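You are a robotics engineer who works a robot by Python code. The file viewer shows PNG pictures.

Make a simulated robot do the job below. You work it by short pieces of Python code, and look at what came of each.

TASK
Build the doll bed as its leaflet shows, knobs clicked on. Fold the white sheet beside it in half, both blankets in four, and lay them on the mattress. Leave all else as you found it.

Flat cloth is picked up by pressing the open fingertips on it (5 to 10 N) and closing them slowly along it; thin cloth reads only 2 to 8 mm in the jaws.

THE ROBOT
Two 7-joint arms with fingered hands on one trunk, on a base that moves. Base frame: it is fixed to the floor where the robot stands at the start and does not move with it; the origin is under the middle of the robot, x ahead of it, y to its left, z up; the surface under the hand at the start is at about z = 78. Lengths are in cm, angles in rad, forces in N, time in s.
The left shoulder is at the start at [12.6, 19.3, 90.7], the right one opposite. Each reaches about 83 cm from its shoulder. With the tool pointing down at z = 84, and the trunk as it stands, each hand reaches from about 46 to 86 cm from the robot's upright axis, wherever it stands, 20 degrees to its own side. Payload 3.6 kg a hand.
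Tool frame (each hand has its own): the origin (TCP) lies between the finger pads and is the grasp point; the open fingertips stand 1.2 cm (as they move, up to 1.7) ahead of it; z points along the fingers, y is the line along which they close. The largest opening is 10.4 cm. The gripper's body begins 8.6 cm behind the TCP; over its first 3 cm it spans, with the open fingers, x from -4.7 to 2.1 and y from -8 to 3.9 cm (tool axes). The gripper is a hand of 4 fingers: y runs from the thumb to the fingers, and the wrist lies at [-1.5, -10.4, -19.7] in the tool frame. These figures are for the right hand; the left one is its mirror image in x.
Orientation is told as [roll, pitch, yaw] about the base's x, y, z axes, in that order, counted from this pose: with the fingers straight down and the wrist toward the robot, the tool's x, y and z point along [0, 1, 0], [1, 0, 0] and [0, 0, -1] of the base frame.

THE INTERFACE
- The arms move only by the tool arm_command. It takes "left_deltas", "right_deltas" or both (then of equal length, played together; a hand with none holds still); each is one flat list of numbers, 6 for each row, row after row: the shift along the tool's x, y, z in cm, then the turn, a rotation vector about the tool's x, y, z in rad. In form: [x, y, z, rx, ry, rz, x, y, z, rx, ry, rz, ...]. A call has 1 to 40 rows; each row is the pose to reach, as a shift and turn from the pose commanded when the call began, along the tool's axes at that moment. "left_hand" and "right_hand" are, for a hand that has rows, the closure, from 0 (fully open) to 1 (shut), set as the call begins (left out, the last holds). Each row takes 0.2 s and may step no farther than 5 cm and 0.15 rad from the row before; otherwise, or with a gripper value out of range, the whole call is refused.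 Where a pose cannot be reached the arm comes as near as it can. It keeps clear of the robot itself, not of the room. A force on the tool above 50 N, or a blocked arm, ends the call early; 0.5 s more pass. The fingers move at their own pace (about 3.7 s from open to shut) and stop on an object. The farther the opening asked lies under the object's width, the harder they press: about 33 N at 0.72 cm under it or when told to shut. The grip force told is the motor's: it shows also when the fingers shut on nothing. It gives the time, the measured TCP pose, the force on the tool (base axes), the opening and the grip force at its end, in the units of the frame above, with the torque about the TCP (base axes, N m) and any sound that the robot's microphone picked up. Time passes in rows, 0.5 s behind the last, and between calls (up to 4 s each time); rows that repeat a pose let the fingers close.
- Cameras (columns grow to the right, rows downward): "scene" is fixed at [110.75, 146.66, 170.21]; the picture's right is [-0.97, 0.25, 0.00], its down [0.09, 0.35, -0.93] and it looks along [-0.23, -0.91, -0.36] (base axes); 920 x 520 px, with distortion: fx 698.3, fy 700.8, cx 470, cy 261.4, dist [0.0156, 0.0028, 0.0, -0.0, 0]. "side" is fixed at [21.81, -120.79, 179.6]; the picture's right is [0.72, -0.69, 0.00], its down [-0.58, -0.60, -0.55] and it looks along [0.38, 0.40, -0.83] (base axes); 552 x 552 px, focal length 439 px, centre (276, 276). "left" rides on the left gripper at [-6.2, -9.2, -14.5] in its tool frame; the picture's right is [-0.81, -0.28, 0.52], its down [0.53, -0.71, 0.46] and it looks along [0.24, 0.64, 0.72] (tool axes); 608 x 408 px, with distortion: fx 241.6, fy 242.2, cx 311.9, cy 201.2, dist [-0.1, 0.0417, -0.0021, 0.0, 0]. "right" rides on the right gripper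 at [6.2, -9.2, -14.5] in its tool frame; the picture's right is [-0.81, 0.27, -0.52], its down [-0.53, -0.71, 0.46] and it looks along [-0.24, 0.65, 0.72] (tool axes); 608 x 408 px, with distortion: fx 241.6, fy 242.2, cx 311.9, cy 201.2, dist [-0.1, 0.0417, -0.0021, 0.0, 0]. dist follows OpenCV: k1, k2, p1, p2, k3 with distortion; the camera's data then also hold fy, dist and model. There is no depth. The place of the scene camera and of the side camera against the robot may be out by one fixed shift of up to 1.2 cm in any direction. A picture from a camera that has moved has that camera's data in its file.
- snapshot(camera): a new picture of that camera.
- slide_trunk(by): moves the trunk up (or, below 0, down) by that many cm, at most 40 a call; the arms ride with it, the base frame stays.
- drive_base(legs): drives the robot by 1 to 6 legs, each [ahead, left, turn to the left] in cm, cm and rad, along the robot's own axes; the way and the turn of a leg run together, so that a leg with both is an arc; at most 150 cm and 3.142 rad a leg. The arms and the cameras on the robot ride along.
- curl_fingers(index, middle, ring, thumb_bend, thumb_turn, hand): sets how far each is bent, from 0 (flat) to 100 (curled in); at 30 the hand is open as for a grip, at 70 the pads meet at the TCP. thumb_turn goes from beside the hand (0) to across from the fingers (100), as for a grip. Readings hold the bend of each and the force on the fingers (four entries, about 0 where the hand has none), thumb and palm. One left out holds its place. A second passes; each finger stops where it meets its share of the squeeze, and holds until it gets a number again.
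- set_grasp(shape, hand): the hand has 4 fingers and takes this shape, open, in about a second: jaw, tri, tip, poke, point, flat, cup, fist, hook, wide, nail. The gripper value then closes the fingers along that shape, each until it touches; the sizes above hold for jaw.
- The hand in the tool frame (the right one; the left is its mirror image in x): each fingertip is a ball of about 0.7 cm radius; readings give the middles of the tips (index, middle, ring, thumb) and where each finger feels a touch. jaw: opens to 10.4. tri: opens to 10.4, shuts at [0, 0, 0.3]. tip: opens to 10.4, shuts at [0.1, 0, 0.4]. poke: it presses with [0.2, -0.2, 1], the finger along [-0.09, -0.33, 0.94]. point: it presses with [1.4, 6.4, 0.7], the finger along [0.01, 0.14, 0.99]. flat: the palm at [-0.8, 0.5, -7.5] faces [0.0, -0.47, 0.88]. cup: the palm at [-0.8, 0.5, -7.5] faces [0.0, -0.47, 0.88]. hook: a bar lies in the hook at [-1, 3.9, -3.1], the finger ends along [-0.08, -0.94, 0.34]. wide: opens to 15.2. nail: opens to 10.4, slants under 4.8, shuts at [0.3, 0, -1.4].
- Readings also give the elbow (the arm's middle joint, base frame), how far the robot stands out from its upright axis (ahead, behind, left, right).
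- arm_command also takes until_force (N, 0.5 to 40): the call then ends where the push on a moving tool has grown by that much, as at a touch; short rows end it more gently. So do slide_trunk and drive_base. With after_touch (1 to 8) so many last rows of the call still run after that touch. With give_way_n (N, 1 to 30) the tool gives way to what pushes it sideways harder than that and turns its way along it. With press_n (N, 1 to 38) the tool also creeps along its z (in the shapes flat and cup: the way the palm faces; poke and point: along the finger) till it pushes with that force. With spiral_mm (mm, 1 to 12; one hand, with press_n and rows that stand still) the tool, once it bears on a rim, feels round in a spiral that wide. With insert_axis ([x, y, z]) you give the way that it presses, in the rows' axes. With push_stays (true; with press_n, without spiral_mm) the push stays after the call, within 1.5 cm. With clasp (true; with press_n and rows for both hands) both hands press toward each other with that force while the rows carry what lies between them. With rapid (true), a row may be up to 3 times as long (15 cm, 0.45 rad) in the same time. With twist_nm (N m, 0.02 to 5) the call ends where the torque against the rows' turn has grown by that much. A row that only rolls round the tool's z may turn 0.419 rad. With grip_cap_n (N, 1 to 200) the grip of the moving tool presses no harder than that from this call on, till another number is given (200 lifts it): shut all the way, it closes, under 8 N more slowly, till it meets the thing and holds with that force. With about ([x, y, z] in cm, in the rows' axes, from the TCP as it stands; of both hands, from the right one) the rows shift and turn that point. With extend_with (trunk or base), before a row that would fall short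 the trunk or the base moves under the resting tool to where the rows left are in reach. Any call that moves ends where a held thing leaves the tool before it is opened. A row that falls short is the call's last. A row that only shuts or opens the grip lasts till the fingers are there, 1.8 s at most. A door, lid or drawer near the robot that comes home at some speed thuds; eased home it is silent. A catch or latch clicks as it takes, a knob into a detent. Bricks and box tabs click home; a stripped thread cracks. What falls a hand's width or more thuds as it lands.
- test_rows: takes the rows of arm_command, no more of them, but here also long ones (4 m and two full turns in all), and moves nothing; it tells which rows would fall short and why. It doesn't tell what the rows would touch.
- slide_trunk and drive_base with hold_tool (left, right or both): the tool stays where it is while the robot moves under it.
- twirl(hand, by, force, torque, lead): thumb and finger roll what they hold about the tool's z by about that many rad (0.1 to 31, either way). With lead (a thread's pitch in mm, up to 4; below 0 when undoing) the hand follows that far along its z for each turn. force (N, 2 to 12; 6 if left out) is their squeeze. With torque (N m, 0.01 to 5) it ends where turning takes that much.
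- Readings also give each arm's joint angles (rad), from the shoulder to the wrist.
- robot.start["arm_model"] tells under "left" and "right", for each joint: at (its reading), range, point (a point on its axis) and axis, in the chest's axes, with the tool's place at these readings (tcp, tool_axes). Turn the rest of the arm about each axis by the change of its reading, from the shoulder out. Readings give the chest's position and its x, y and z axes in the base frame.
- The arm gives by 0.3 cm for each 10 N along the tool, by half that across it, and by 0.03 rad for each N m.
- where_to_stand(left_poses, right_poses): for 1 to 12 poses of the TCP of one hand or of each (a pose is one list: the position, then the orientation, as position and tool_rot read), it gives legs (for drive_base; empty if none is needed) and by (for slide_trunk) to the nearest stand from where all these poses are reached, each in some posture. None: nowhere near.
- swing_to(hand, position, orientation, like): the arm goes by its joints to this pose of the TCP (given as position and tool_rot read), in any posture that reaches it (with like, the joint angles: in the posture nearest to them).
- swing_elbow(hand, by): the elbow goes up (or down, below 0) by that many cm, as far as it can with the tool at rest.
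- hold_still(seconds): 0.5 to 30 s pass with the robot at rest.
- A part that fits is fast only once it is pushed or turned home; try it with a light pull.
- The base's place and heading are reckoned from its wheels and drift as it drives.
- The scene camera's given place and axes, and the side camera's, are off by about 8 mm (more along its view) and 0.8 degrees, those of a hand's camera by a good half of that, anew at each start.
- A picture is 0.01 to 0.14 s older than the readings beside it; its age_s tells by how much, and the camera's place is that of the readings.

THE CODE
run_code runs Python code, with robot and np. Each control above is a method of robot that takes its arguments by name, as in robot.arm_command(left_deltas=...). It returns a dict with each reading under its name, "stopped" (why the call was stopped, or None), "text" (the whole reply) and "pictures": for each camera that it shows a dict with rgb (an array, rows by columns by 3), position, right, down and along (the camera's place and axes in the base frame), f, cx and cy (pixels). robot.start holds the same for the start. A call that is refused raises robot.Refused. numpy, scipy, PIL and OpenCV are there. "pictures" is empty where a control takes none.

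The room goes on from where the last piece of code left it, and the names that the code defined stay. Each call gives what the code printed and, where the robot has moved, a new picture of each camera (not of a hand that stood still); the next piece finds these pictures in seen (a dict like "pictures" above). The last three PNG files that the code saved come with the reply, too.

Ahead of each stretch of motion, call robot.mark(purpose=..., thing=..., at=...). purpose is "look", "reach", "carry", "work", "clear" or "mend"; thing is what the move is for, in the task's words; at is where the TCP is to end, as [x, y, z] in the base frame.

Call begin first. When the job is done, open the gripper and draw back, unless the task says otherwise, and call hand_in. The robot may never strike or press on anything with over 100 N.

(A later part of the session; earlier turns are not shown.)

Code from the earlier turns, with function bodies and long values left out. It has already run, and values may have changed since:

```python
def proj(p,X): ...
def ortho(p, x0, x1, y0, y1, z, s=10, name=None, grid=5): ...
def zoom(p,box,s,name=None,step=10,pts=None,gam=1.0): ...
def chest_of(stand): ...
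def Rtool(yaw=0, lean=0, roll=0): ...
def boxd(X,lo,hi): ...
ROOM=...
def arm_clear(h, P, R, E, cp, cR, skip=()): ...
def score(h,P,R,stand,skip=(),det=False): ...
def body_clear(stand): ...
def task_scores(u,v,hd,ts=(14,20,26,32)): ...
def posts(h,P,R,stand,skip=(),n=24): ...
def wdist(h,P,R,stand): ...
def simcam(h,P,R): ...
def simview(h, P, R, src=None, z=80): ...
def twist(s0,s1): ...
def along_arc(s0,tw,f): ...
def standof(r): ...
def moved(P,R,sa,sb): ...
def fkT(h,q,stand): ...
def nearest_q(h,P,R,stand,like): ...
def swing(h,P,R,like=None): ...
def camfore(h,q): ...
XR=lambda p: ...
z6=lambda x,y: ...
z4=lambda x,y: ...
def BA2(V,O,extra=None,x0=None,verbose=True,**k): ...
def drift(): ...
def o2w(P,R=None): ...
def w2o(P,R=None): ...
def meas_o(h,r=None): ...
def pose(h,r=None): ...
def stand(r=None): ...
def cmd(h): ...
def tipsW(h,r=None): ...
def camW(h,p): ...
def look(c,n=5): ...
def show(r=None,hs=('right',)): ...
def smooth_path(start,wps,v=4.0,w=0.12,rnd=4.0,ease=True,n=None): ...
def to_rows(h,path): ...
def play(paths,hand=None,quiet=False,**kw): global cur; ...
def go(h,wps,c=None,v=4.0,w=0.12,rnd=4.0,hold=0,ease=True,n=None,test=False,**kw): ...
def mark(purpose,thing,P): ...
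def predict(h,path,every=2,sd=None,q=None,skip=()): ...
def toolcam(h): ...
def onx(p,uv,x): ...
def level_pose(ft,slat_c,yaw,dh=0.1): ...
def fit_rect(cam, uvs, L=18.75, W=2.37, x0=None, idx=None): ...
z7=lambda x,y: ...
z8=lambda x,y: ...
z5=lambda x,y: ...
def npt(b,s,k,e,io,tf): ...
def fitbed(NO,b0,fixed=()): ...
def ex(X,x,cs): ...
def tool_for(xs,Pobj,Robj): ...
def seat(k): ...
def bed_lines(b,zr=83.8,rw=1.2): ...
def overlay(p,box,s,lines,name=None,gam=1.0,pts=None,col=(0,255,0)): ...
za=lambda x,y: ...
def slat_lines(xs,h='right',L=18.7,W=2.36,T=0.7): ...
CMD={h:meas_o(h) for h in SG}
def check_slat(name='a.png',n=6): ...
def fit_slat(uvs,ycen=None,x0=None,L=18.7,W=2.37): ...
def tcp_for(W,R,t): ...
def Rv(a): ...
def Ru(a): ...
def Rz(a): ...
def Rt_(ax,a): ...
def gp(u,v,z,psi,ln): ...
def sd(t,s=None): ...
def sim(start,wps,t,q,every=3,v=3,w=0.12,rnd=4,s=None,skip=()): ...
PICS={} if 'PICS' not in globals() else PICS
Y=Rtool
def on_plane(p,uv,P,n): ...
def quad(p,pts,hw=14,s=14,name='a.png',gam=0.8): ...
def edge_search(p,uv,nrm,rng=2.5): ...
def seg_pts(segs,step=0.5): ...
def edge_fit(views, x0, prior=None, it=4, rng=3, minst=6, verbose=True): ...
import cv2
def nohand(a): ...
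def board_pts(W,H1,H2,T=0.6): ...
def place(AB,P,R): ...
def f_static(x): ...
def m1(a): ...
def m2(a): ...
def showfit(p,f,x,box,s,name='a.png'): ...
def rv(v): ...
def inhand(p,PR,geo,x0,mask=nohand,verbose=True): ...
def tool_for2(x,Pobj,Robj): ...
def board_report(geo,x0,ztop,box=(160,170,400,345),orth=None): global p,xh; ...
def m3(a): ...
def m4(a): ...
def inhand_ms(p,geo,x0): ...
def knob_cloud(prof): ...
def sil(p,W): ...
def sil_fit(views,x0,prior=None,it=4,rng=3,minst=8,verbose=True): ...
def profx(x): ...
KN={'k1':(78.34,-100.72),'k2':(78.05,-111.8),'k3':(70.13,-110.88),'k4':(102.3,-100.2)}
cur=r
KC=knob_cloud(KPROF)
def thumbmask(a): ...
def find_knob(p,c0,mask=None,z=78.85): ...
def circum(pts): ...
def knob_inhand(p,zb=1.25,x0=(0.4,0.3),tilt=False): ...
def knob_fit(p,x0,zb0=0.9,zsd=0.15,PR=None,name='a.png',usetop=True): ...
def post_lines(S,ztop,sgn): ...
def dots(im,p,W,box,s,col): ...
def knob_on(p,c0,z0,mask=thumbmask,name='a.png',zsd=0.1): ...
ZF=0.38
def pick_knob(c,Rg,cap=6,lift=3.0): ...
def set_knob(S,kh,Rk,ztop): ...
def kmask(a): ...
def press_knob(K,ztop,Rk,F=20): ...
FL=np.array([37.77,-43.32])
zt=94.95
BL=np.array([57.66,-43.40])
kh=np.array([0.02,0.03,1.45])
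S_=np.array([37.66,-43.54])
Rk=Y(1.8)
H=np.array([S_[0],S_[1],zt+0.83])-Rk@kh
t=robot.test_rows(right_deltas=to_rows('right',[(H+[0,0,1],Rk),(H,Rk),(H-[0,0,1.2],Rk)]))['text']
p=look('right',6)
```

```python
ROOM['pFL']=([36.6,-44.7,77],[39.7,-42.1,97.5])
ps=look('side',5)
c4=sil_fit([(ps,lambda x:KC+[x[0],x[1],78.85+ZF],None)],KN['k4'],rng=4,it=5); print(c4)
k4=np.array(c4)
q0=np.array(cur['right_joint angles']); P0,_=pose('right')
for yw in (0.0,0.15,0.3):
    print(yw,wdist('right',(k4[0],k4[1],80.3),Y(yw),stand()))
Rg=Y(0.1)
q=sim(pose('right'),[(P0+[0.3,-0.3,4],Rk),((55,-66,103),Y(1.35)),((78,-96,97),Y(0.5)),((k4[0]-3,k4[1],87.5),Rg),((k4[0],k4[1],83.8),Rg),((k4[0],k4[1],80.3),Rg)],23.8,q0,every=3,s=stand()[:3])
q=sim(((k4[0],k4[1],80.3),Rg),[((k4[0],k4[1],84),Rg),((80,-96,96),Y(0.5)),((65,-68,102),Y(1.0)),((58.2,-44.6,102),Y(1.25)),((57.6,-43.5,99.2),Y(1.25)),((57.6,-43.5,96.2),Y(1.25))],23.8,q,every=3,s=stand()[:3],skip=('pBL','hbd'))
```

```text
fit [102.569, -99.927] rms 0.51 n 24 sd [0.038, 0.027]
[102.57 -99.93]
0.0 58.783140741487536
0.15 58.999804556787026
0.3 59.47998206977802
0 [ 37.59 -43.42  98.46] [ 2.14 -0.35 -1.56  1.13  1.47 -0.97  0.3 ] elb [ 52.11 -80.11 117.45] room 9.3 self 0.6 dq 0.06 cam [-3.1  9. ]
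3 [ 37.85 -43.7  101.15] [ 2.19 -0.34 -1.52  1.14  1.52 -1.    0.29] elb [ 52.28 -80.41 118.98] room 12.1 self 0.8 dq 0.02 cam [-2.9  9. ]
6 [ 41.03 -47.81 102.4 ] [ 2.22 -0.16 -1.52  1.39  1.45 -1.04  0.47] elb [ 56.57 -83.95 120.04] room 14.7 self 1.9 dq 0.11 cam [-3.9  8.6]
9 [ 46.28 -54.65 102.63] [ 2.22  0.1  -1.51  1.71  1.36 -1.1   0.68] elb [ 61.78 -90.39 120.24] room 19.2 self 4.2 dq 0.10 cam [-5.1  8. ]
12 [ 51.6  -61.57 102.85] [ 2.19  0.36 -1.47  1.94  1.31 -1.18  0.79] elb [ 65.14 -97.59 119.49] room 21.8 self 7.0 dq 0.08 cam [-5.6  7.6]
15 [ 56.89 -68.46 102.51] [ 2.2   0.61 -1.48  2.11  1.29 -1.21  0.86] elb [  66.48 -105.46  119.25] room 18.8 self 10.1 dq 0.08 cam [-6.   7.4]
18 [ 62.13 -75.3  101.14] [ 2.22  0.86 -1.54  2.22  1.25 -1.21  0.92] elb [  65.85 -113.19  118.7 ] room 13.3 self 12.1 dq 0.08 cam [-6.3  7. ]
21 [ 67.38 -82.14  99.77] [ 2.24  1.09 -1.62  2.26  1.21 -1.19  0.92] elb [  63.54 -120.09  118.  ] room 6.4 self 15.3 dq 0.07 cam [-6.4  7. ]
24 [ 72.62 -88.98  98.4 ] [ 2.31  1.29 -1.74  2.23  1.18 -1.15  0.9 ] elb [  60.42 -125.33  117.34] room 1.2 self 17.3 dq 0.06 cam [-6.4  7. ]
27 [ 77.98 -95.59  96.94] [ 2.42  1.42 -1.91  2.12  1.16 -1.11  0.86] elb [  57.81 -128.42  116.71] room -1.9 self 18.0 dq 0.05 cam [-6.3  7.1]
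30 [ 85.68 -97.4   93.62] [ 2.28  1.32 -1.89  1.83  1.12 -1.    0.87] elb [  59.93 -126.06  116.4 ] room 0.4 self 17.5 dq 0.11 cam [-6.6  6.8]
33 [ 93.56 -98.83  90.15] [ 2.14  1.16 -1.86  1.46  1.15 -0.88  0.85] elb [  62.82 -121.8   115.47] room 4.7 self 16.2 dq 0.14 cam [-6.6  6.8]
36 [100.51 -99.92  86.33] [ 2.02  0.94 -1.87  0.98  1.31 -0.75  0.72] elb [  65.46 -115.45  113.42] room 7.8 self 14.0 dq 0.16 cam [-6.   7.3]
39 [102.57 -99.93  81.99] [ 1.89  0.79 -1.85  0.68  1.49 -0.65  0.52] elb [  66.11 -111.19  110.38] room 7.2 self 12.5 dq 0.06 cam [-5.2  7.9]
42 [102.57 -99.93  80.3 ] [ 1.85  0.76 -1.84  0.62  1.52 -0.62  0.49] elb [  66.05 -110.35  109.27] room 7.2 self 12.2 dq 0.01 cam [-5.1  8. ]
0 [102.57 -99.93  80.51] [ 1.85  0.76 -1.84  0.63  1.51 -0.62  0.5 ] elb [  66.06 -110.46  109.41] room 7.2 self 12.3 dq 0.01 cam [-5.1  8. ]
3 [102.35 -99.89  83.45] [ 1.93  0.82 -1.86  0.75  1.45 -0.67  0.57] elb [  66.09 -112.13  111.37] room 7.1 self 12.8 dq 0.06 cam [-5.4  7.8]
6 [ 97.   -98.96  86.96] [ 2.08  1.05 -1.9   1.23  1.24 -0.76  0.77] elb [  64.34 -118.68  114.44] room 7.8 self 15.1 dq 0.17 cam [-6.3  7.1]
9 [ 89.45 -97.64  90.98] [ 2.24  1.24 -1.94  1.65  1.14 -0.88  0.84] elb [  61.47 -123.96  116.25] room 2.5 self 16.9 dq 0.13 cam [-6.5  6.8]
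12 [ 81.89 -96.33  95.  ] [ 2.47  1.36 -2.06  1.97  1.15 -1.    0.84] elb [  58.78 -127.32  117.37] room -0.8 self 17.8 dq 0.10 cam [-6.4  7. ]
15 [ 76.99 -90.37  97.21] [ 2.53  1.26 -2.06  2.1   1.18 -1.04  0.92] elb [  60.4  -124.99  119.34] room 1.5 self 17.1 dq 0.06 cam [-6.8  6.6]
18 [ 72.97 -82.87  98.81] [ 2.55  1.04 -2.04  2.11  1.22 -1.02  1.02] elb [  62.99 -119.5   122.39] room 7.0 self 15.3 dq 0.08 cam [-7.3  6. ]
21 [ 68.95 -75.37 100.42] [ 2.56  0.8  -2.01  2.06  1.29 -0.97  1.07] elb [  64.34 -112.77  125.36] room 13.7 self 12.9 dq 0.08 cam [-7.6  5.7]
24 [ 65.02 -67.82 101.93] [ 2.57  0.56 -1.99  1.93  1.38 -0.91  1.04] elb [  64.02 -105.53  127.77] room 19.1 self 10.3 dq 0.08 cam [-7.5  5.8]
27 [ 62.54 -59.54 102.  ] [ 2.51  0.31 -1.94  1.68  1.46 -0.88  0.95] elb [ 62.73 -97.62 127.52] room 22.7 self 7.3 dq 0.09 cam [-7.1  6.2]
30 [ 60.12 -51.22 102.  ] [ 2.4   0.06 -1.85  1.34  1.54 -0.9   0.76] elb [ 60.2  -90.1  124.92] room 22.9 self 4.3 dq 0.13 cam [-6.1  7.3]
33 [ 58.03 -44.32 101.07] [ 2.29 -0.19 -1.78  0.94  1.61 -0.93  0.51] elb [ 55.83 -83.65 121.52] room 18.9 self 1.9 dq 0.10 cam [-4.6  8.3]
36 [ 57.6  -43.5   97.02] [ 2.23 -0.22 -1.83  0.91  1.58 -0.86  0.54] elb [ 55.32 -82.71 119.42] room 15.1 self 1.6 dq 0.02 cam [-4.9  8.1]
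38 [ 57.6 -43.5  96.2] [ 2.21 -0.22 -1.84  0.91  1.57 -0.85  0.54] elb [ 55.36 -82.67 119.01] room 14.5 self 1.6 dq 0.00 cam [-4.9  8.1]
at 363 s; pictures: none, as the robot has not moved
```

```python
Rg=Y(0.0)
wpa=[(P0+[0.3,-0.3,4],Rk),((60,-56,103),Y(1.15)),((80,-76,102),Y(0.45)),((91,-90,96.5),Y(0.1)),((k4[0]-2,k4[1]+1,87.5),Rg),((k4[0],k4[1],83.8),Rg)]
q=sim(pose('right'),wpa+[((k4[0],k4[1],80.3),Rg)],23.8,q0,every=3,s=stand()[:3],v=3.3)
CMD['right']=meas_o('right')
pth=go('right',wpa,v=3.4,test=True)
print(robot.test_rows(right_deltas=to_rows('right',pth[::2]+[(np.array([k4[0],k4[1],80.2]),Rg)]))['text'][:200])
```

```text
0 [ 37.59 -43.42  98.5 ] [ 2.14 -0.35 -1.56  1.13  1.48 -0.97  0.3 ] elb [ 52.12 -80.11 117.47] room 9.4 self 0.6 dq 0.06 cam [-3.1  9. ]
3 [ 38.18 -43.85 101.61] [ 2.2  -0.33 -1.52  1.14  1.53 -1.    0.29] elb [ 52.48 -80.6  119.34] room 12.5 self 0.8 dq 0.03 cam [-2.8  9. ]
6 [ 44.39 -47.33 102.49] [ 2.25 -0.14 -1.56  1.35  1.46 -1.02  0.52] elb [ 56.99 -84.59 120.99] room 15.3 self 2.2 dq 0.09 cam [-4.4  8.4]
9 [ 52.81 -52.   102.76] [ 2.31  0.08 -1.64  1.51  1.41 -1.03  0.74] elb [ 60.99 -90.08 122.62] room 17.8 self 4.1 dq 0.07 cam [-5.7  7.5]
12 [ 60.97 -57.   102.95] [ 2.35  0.27 -1.7   1.6   1.37 -1.06  0.89] elb [ 63.46 -95.41 123.54] room 21.3 self 6.2 dq 0.06 cam [-6.6  6.8]
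15 [ 67.79 -63.79 102.61] [ 2.39  0.46 -1.78  1.71  1.32 -1.1   1.04] elb [  64.98 -101.55  124.18] room 22.0 self 8.7 dq 0.06 cam [-7.3  6. ]
18 [ 74.59 -70.59 102.27] [ 2.44  0.63 -1.87  1.74  1.29 -1.13  1.13] elb [  65.37 -106.84  124.25] room 19.7 self 10.7 dq 0.05 cam [-7.7  5.6]
21 [ 81.16 -77.48 101.42] [ 2.46  0.76 -1.95  1.7   1.26 -1.15  1.18] elb [  65.19 -111.02  123.74] room 15.5 self 12.2 dq 0.04 cam [-7.8  5.3]
24 [ 86.85 -84.71  98.58] [ 2.45  0.88 -2.04  1.63  1.21 -1.1   1.19] elb [  64.85 -114.54  122.26] room 11.2 self 13.5 dq 0.03 cam [-8.   5.1]
27 [ 92.56 -91.46  95.03] [ 2.38  0.94 -2.08  1.47  1.19 -1.02  1.16] elb [  64.78 -116.24  120.22] room 7.8 self 14.2 dq 0.07 cam [-7.9  5.2]
30 [ 98.36 -96.87  89.58] [ 2.2   0.93 -2.04  1.16  1.25 -0.85  1.  ] elb [  65.49 -115.3   116.71] room 6.8 self 13.9 dq 0.12 cam [-7.3  6. ]
33 [102.26 -99.77  83.96] [ 1.99  0.81 -1.97  0.78  1.41 -0.7   0.76] elb [  66.26 -111.72  112.4 ] room 6.1 self 12.7 dq 0.11 cam [-6.3  7.1]
36 [102.57 -99.93  80.53] [ 1.89  0.75 -1.94  0.65  1.47 -0.63  0.69] elb [  66.22 -109.94  110.  ] room 6.2 self 12.1 dq 0.02 cam [-6.   7.3]
37 [102.57 -99.93  80.3 ] [ 1.89  0.74 -1.94  0.64  1.47 -0.63  0.69] elb [  66.2  -109.81  109.83] room 6.2 self 12.1 dq 0.01 cam [-6.   7.3]
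36 every row is in reach
right fingertips at the last pose, as now bent (base frame): [[84.4, -117.0, 83.4], [84.0, -118.7, 83.5], [83.0, -120.1, 89.7], [83.5, -117.7, 83.6]]
every row is in reach
right fingertips at the last pose, as now bent (base frame): [[84.4, -117.0, 79.8], [84.0, -118.7, 79.9], [83.0, -120.1, 86.1], [83.5, -117.7, 80.0]]
at 363 s; pictures: scene, side
```

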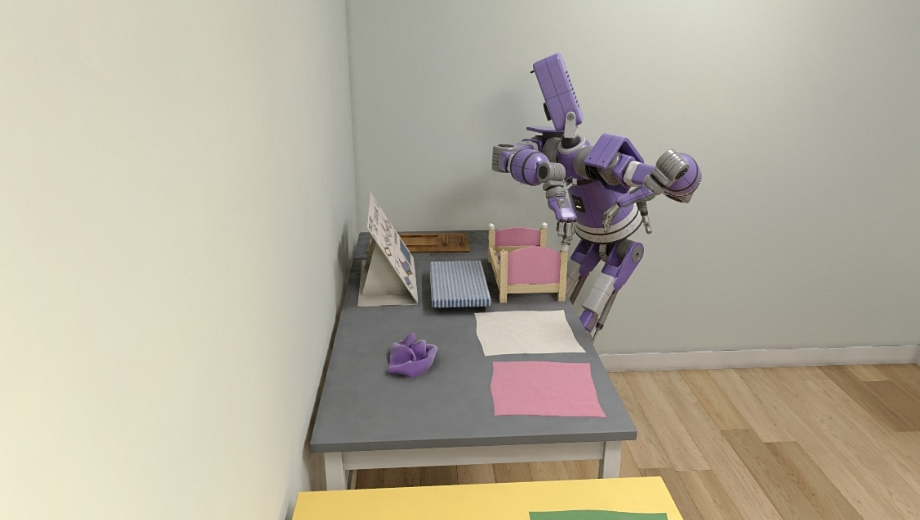

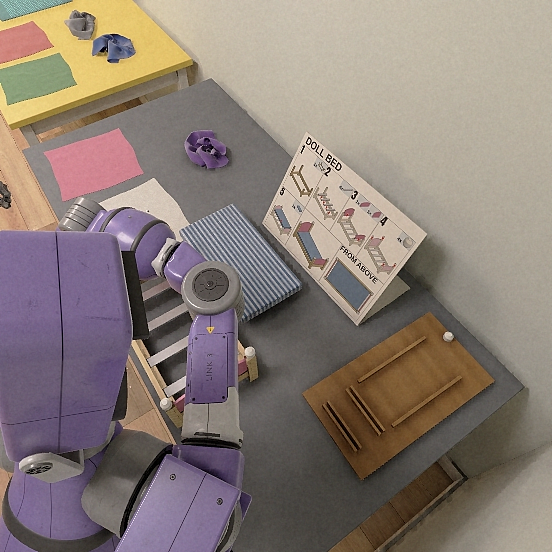

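```python
mark('reach','knob',(k4[0],k4[1],80.3))
r=go('right',wpa,c=0.64,v=3.4,grip_cap_n=7)
p=look('right',6); PICS['k4_hover']=p
c=find_knob(p,k4,thumbmask,z=78.85+ZF); print(c)
uv=proj(p,np.array([[c[0],c[1],80.3]]))[0]; box=(int(uv[0])-40,int(uv[1])-40,int(uv[0])+40,int(uv[1])+40); s=10
zoom(p,box,s,'a.png',step=10,gam=0.8); im=cv2.imread('a.png'); dots(im,p,(KC+[c[0],c[1],78.85+ZF])[::2],box,s,(0,255,0)); cv2.imwrite('a.png',im)
```

```text
t 370.6 stopped: None | trunk 23.9
 right P [102.75 -99.89  83.8 ] rpy [ 0.002 -0.004 -0.002] F [0.2  0.03 0.6 ] Tq [-0.02  0.1  -0.01] w 3.60 g 0.1 ff [0.0, 0.1, 0.0, 0.0, 0.0, 0.0]
   q [ 1.93  0.85 -1.73  0.79  1.26 -0.76  0.73] elb [  66.37 -112.09  110.8 ] camfore [-6.1  7.3]
  > right joints allow a turn about the tool's z of: [0.698, -0.349]
  > stops so far: 1
fit [102.504, -99.959] rms 0.37 n 18 sd [0.016, 0.014]
[102.5  -99.96]
at 371 s; pictures: scene, right, side, a.png
```

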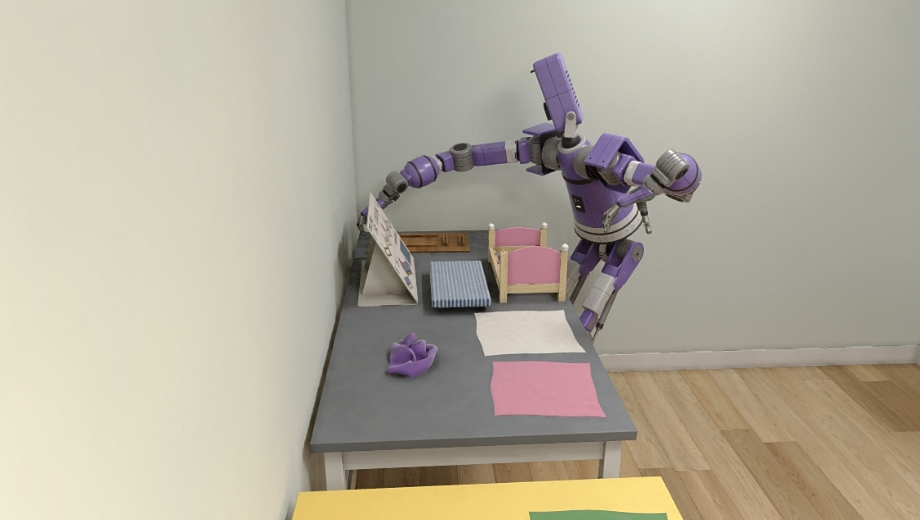

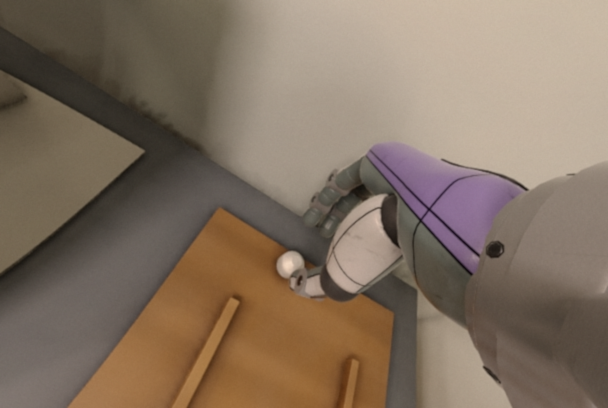

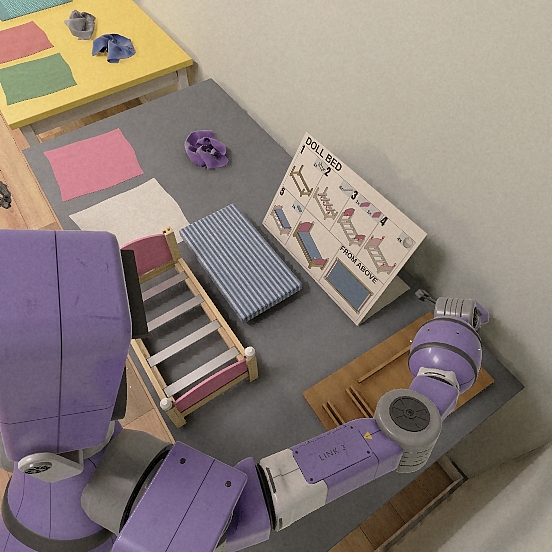

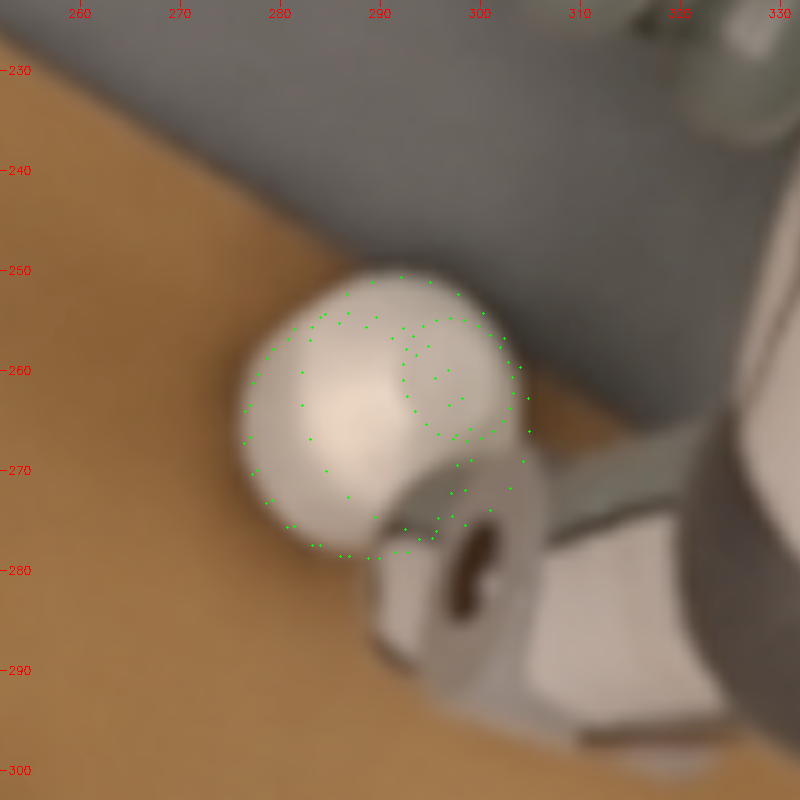

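```python
pick_knob(c,Rg)
p=look('right',6)
x=knob_fit(p,[0.1,0.1,1.07,0,0],zb0=1.07,zsd=0.02); print(x)
CMD['right']=meas_o('right'); Rk=Y(1.3); BL=np.array([57.6,-43.5])
wpb=[((k4[0]-2.5,k4[1]+1.2,88),Rg),((91,-90,97),Y(0.15)),((79,-75,102.5),Y(0.55)),((66,-56,103),Y(1.05)),((58.4,-44.6,102),Rk),((BL[0],BL[1],zt+4.25),Rk)]
pth=smooth_path(cmd('right'),wpb,v=3.1,w=0.1); print(len(pth))
print(robot.test_rows(right_deltas=to_rows('right',pth+[(np.array([BL[0],BL[1],96]),Rk)]))['text'][:200])
q=predict('right',pth,every=4,skip=('pBL','hbd'))
```

```text
t 374.6 stopped: None | trunk 23.9
 right P [ 102.41 -100.     80.34] rpy [ 0.    -0.004 -0.002] F [0.16 0.23 0.8 ] Tq [-0.05  0.05 -0.04] w 1.56 g 5.6 ff [2.3, 3.0, 0.1, 0.0, 4.9, 0.0]
   q [ 1.85  0.81 -1.71  0.74  1.25 -0.69  0.73] elb [  66.23 -111.3   109.  ] camfore [-6.2  7.2]
  > left_mean force: [0.46, -0.21, 0.31]
  > right_mean force: [-0.03, 0.14, 0.71]
  > right_touch: [[0.75, 0.9, 0.4], [-0.56, 0.97, 0.41], -, [0.03, -1.08, 0.26]]
  > right joints allow a turn about the tool's z of: [0.524, -0.175]
  > stops so far: 1
t 376.0 stopped: None | trunk 23.8
 right P [ 102.42 -100.01   83.35] rpy [ 0.002 -0.004 -0.002] F [-0.05  0.3   0.6 ] Tq [-0.05  0.05 -0.04] w 1.44 g 6.1 ff [2.8, 3.2, 0.1, 0.0, 5.6, 0.0]
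   q [ 1.94  0.86 -1.76  0.82  1.26 -0.74  0.76] elb [  66.34 -112.5   110.9 ] camfore [-6.3  7.1]
  > right_touch: [[0.72, 0.92, 0.41], [-0.61, 1.04, 0.44], -, [-0.05, -0.97, 0.29]]
  > right joints allow a turn about the tool's z of: [0.698, -0.349]
  > stops so far: 1
[[0.83, 1.45, 0.39], [-0.84, 1.54, 0.42], [-2.51, -0.38, -6.51], [-0.03, -1.44, 0.3]]
fit [0.085, -0.018, 1.087, 0.043, 0.015] rms 0.62 n 39 sd [0.027, 0.037, 0.03, 0.016, 0.013]
[ 0.09 -0.02  1.09  0.04  0.01]
33
every row is in reach
right fingertips at the last pose, as now bent (base frame): [[48.7, -53.0, 95.6], [50.3, -53.6, 95.6], [51.0, -56.1, 102.5], [48.3, -56.0, 95.7]]
0 [102.31 -99.95  83.57] [ 1.91  0.83 -1.79  0.78  1.3  -0.74  0.75] elb [  66.05 -112.18  111.05] room 6.3 self 12.9 dq 0.05 cam [-6.2  7.2]
4 [ 99.52 -98.17  88.49] [ 2.02  0.94 -1.76  1.08  1.15 -0.91  0.9 ] elb [  65.44 -115.57  113.63] room 6.6 self 14.0 dq 0.10 cam [-6.8  6.6]
8 [ 92.68 -91.61  95.34] [ 2.22  0.99 -1.82  1.46  1.12 -1.1   1.05] elb [  64.82 -117.18  117.5 ] room 8.0 self 14.5 dq 0.08 cam [-7.3  6. ]
12 [ 85.55 -83.19  99.5 ] [ 2.31  0.91 -1.8   1.66  1.17 -1.19  1.07] elb [  65.28 -114.84  119.77] room 11.7 self 13.6 dq 0.03 cam [-7.3  6.1]
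16 [ 78.43 -74.15 102.5 ] [ 2.33  0.74 -1.73  1.71  1.24 -1.21  1.04] elb [  65.95 -109.66  121.42] room 16.8 self 11.7 dq 0.05 cam [-7.   6.4]
20 [ 71.69 -64.32 102.78] [ 2.28  0.49 -1.65  1.61  1.27 -1.18  0.94] elb [  65.81 -101.97  121.24] room 23.2 self 8.8 dq 0.07 cam [-6.5  6.9]
24 [ 64.98 -54.47 102.87] [ 2.22  0.2  -1.57  1.38  1.32 -1.13  0.73] elb [ 63.31 -93.2  120.26] room 22.4 self 5.3 dq 0.08 cam [-5.4  7.8]
28 [ 58.94 -45.41 101.95] [ 2.15 -0.13 -1.49  0.99  1.35 -1.09  0.45] elb [ 57.6  -84.61 118.27] room 19.4 self 2.1 dq 0.10 cam [-3.6  8.8]
32 [ 57.6 -43.5  99.2] [ 2.1  -0.21 -1.49  0.89  1.32 -1.05  0.42] elb [ 55.89 -82.82 116.57] room 17.2 self 1.7 dq 0.00 cam [-3.5  8.8]
at 376 s; pictures: scene, right, side, a.png
```

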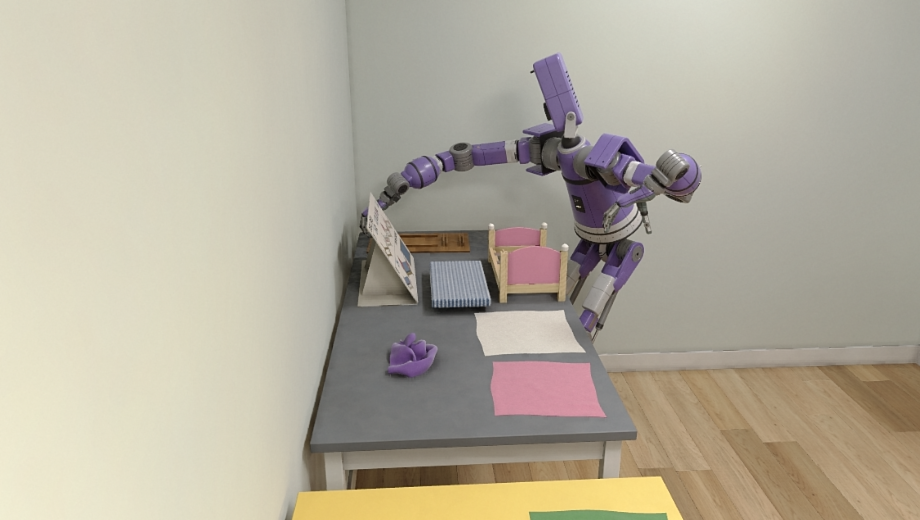

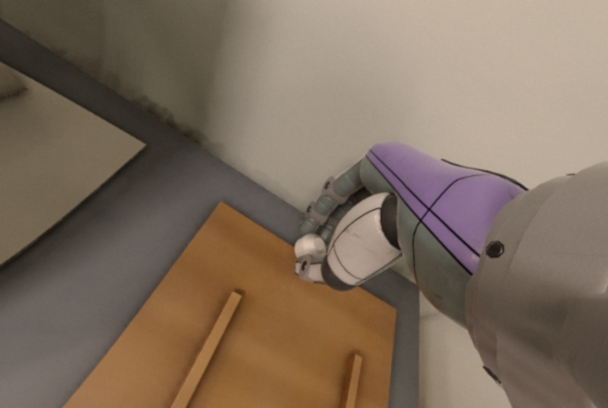

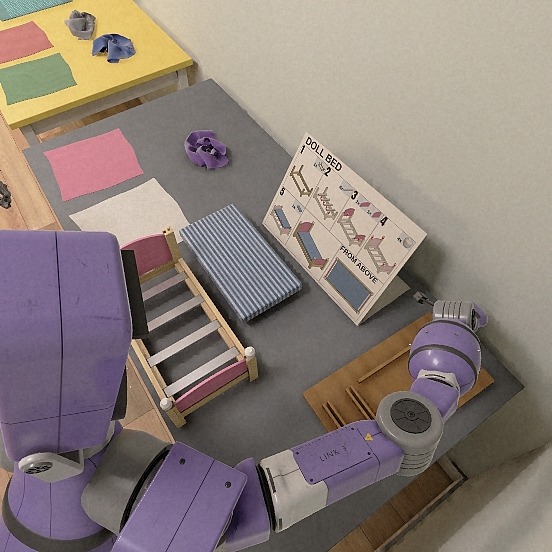

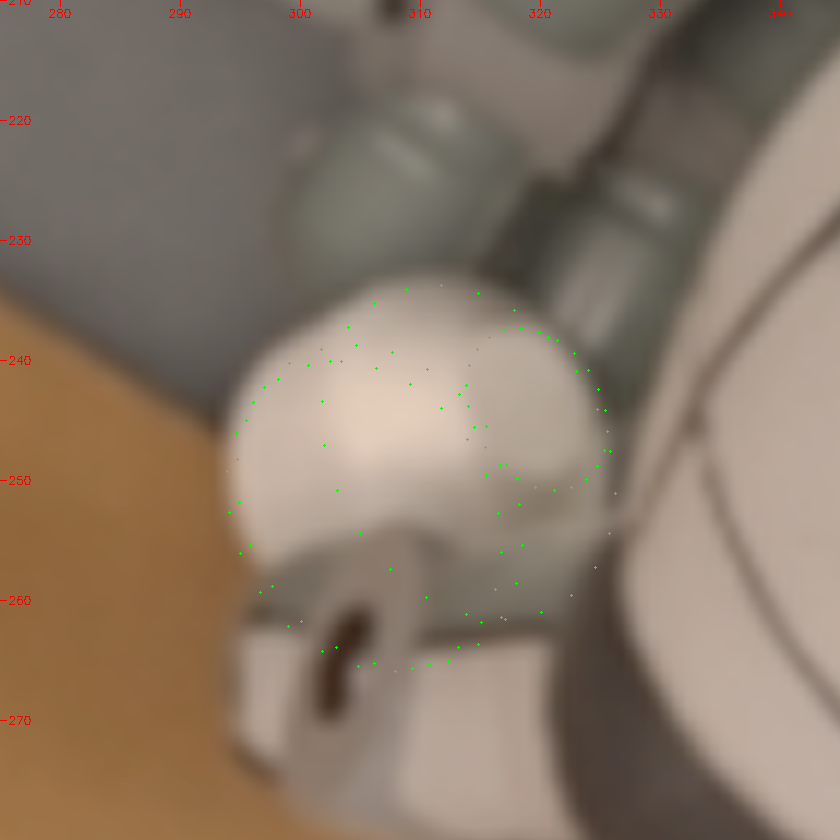

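```python
mark('carry','knob',(BL[0],BL[1],zt+1.6))
r=play({'right':pth})
p=look('right',6); PICS['BL_hover']=p
x=knob_fit(p,[0.1,0.0,1.07,0,0],zb0=1.07,zsd=0.02); print(x)
ortho(p,BL[0]-3,BL[0]+3,BL[1]-3,BL[1]+3,zt,130,'b.png',0.5)
```

```text
t 383.0 stopped: None | trunk 23.7
 right P [ 57.39 -43.7   99.17] rpy [0.005 0.002 1.306] F [0.06 0.21 0.3 ] Tq [-0.06  0.03 -0.02] w 1.38 g 5.8 ff [2.4, 3.4, 0.0, 0.1, 5.9, 0.1]
   q [ 2.19 -0.16 -1.59  0.99  1.4  -1.01  0.49] elb [ 57.39 -83.09 117.9 ] camfore [-4.2  8.5]
  > right_touch: [[0.55, 0.87, 0.35], [-0.76, 1.07, 0.39], -, [0.03, -0.91, 0.24]]
  > right joints allow a turn about the tool's z of: [0.698, -0.698]
  > stops so far: 1
fit [0.026, 0.005, 1.094, 0.048, 0.016] rms 0.66 n 40 sd [0.028, 0.039, 0.038, 0.015, 0.016]
[0.03 0.   1.09 0.05 0.02]
at 383 s; pictures: scene, right, side, a.png, b.png
```

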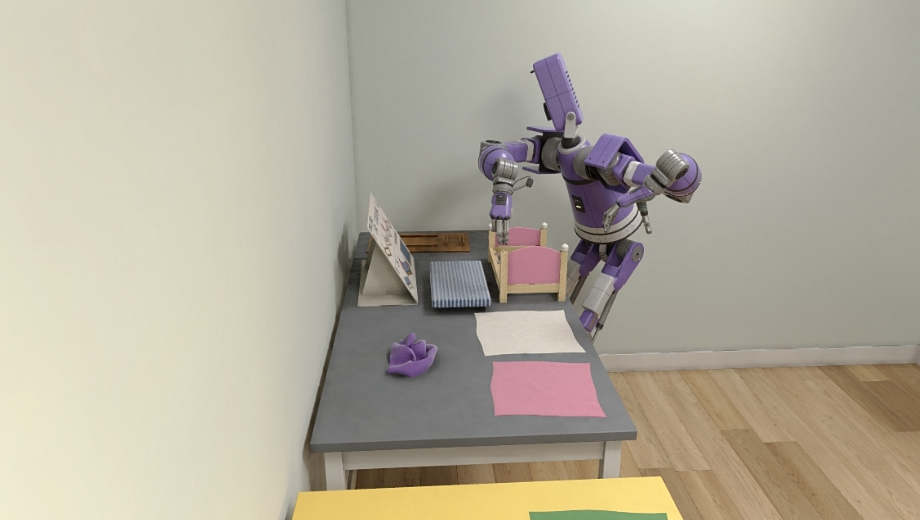

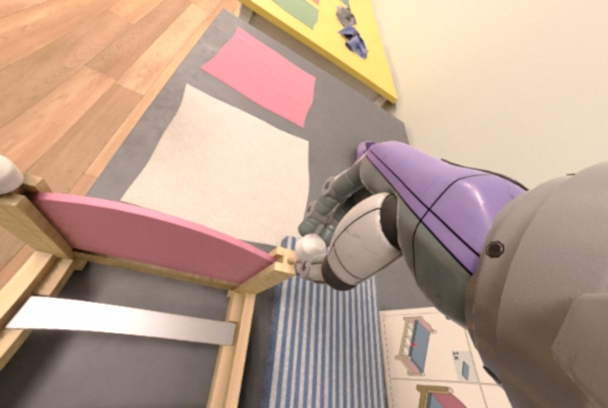

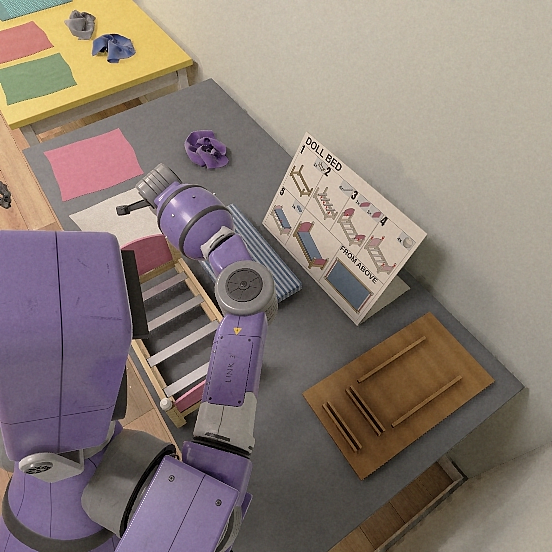

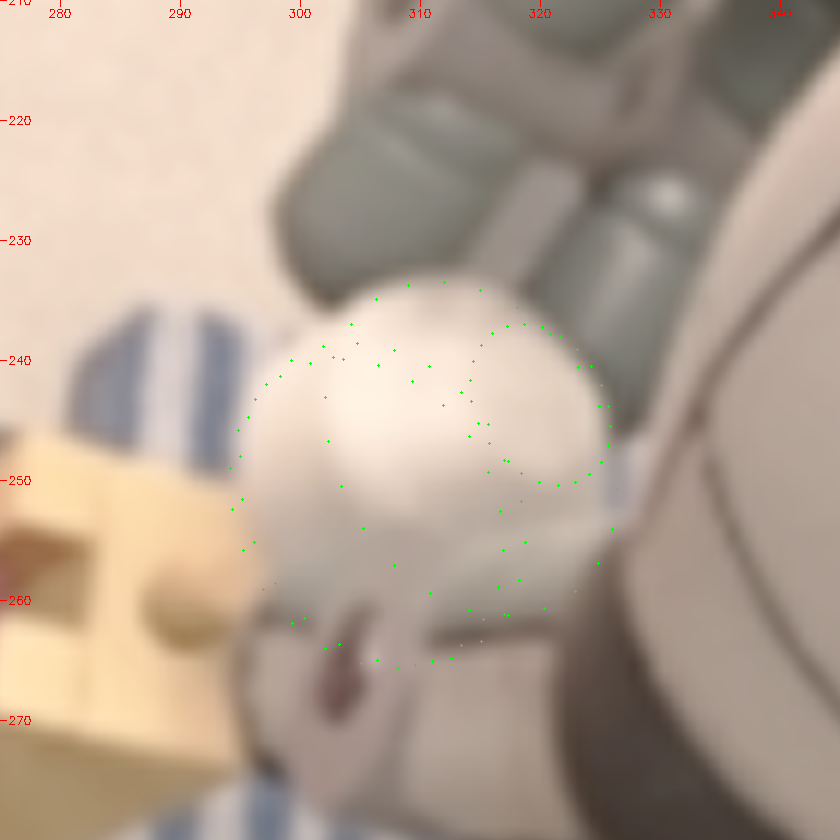

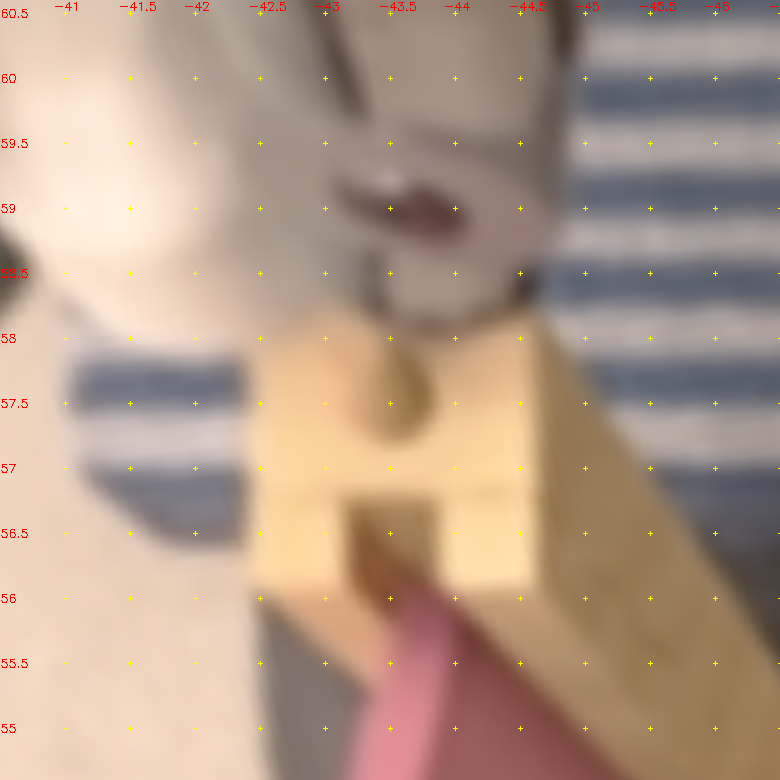

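```python
kh=np.array([0.03,0.0,1.45]); S_=np.array([57.54,-43.52])
set_knob(S_,kh,Rk,zt)
p=look('right',6); PICS['BL_set']=p
zoom(p,(270,205,350,285),10,'a.png',gam=0.8)
```

```text
err [ 0.04  0.01 -0.  ]
t 385.8 stopped: stopped in row 5 (right hand): the force on the tool changed by as much as was asked; the commanded pose now lies on the row's line, as far along as the tool got | trunk 23.7
 right P [ 57.64 -43.47  97.28] rpy [-0.004 -0.002  1.297] F [0.01 0.51 1.4 ] Tq [-0.07 -0.01 -0.03] w 1.38 g 5.4 ff [2.7, 3.2, 0.1, 0.0, 5.6, 0.0]
   q [ 2.16 -0.17 -1.61  0.98  1.36 -0.98  0.5 ] elb [ 57.24 -82.82 116.8 ] camfore [-4.3  8.4]
  > right_touch: [[0.67, 0.89, 0.39], [-0.58, 1.08, 0.48], -, [-0.03, -0.89, 0.25]]
  > right joints allow a turn about the tool's z of: [0.698, -0.698]
  > stops so far: 1
  > stopped in row 5 (right hand): the force on the tool changed by as much as was asked; the commanded pose now lies on the row's line, as far along as the tool got
bottom [ 57.62 -43.46  95.83] gap 0.8798945005203791
at 386 s; pictures: scene, right, side, a.png
```

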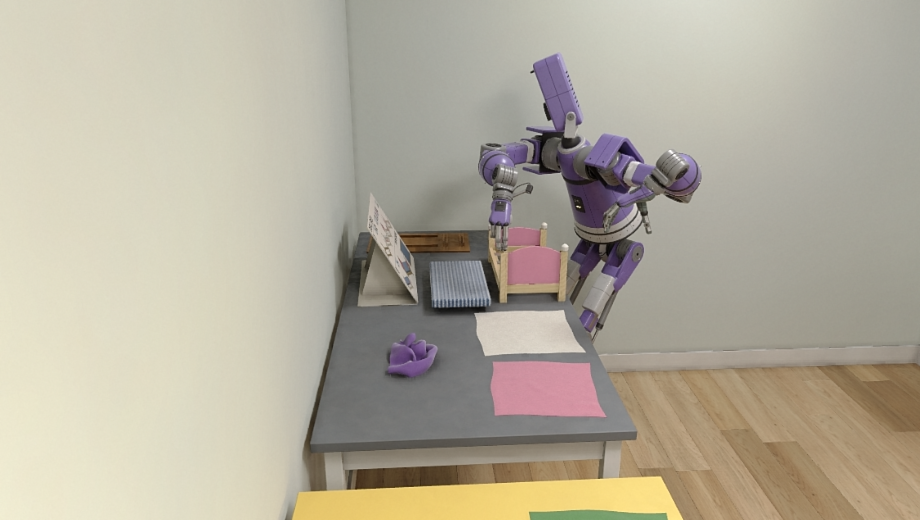

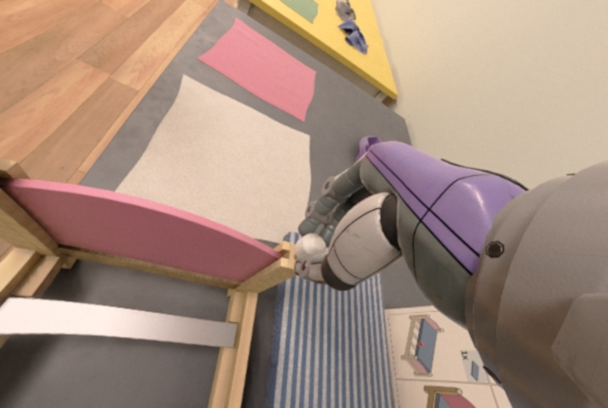

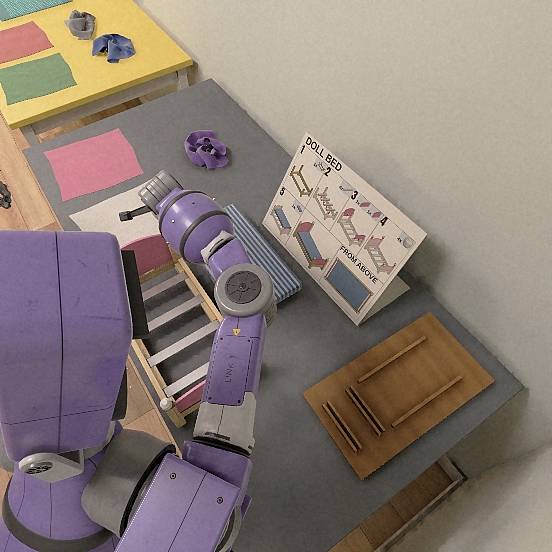

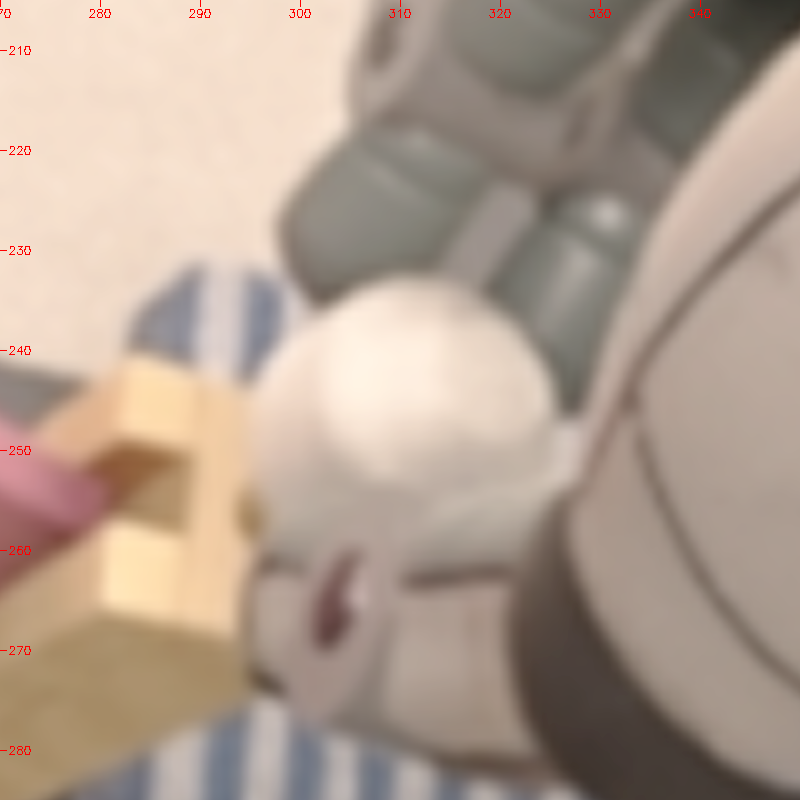

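```python
x=knob_fit(p,[0.05,0.0,1.07,0,0],zb0=1.07,zsd=0.02); print(x)
P,R=pose('right'); print(P+R@np.array([x[0],x[1],1.45]), cur['right_fingertips'], cmd('right')[0])
ortho(p,BL[0]-3,BL[0]+3,BL[1]-3,BL[1]+3,zt,130,'b.png',0.5)
```

```text
fit [0.045, -0.072, 1.076, 0.103, 0.027] rms 0.68 n 40 sd [0.034, 0.04, 0.021, 0.023, 0.02]
[ 0.05 -0.07  1.08  0.1   0.03]
[ 57.58 -43.53  95.83] [[0.83, 1.45, 0.39], [-0.87, 1.39, 0.45], [-2.51, -0.38, -6.51], [-0.03, -1.44, 0.3]] [ 57.64 -43.47  97.28]
at 386 s; pictures: a.png, b.png
```

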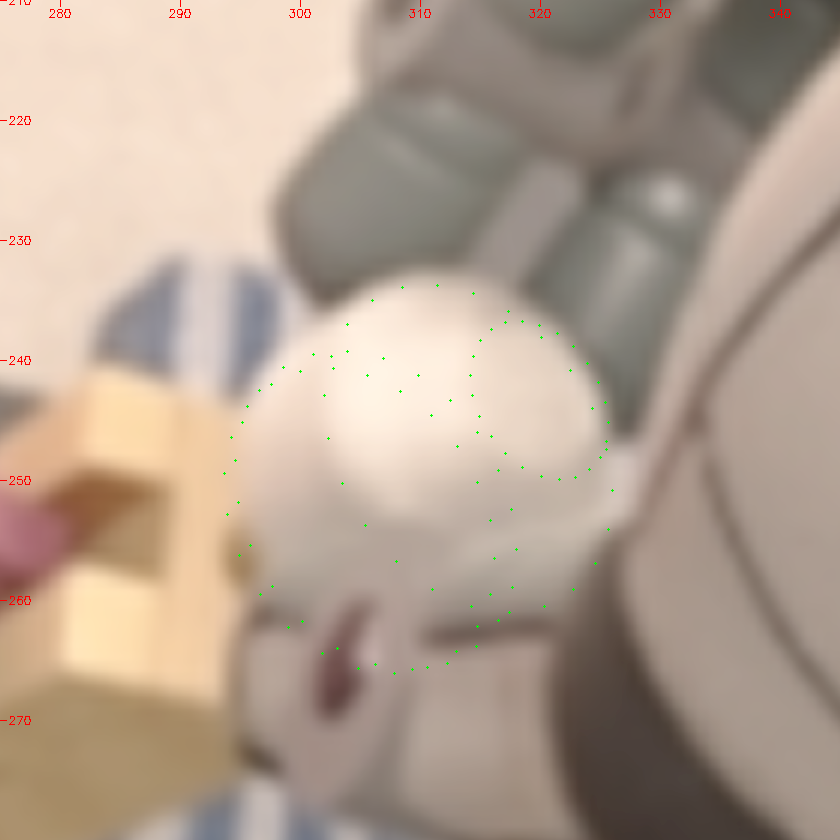

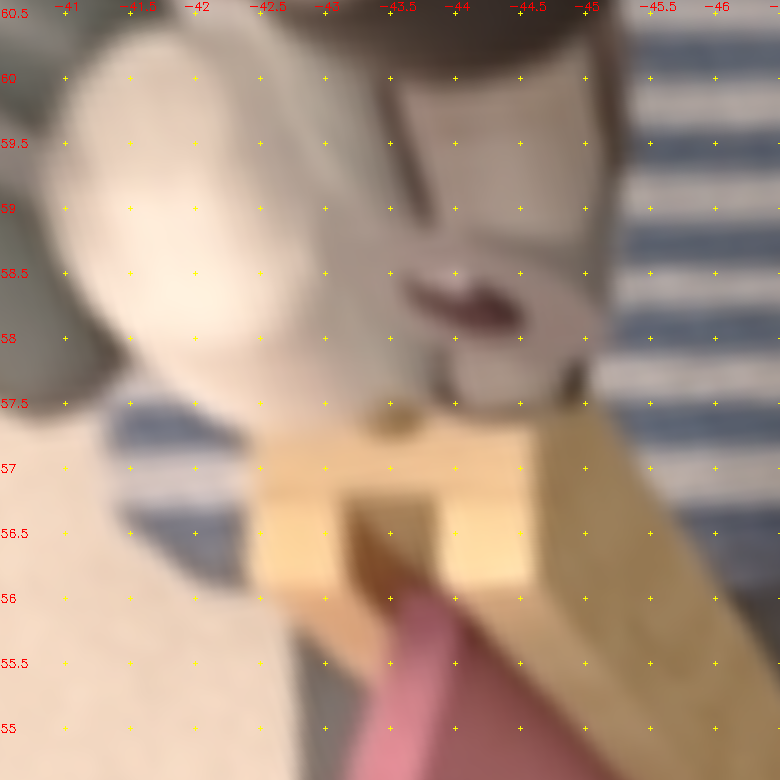

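```python
CMD['right']=meas_o('right'); Pc,Rc=cmd('right')
T1=np.array([57.56,-43.585,Pc[2]+0.12])
r=play({'right':[(Pc+[0,0,0.12],Rk),(T1,Rk),(T1,Rk)]+[(T1-[0,0,0.13*i],Rk) for i in range(1,11)]},until_force=3.5)
P,R=pose('right'); print('gap',(P+R@kh)[2]-zt)
p=look('right',6); zoom(p,(270,205,350,285),10,'a.png',gam=0.8)
```

```text
t 388.5 stopped: stopped in row 11 (right hand): the force on the tool changed by as much as was asked; the commanded pose now lies on the row's line, as far along as the tool got | trunk 23.7
 right P [ 57.47 -43.61  96.66] rpy [0.004 0.    1.297] F [-0.41 -0.58  1.2 ] Tq [-0.06 -0.   -0.03] w 1.38 g 6.3 ff [2.6, 3.0, 0.0, 0.0, 5.8, 0.1]
   q [ 2.15 -0.16 -1.61  1.    1.35 -0.98  0.51] elb [ 57.47 -82.98 116.4 ] camfore [-4.4  8.4]
  > right_touch: [[0.73, 0.99, 0.41], [-0.59, 0.94, 0.39], -, [-0.09, -1.01, 0.23]]
  > right joints allow a turn about the tool's z of: [0.698, -0.698]
  > stops so far: 1
  > stopped in row 11 (right hand): the force on the tool changed by as much as was asked; the commanded pose now lies on the row's line, as far along as the tool got
gap 0.2601315996645468
at 389 s; pictures: scene, right, side, a.png
```

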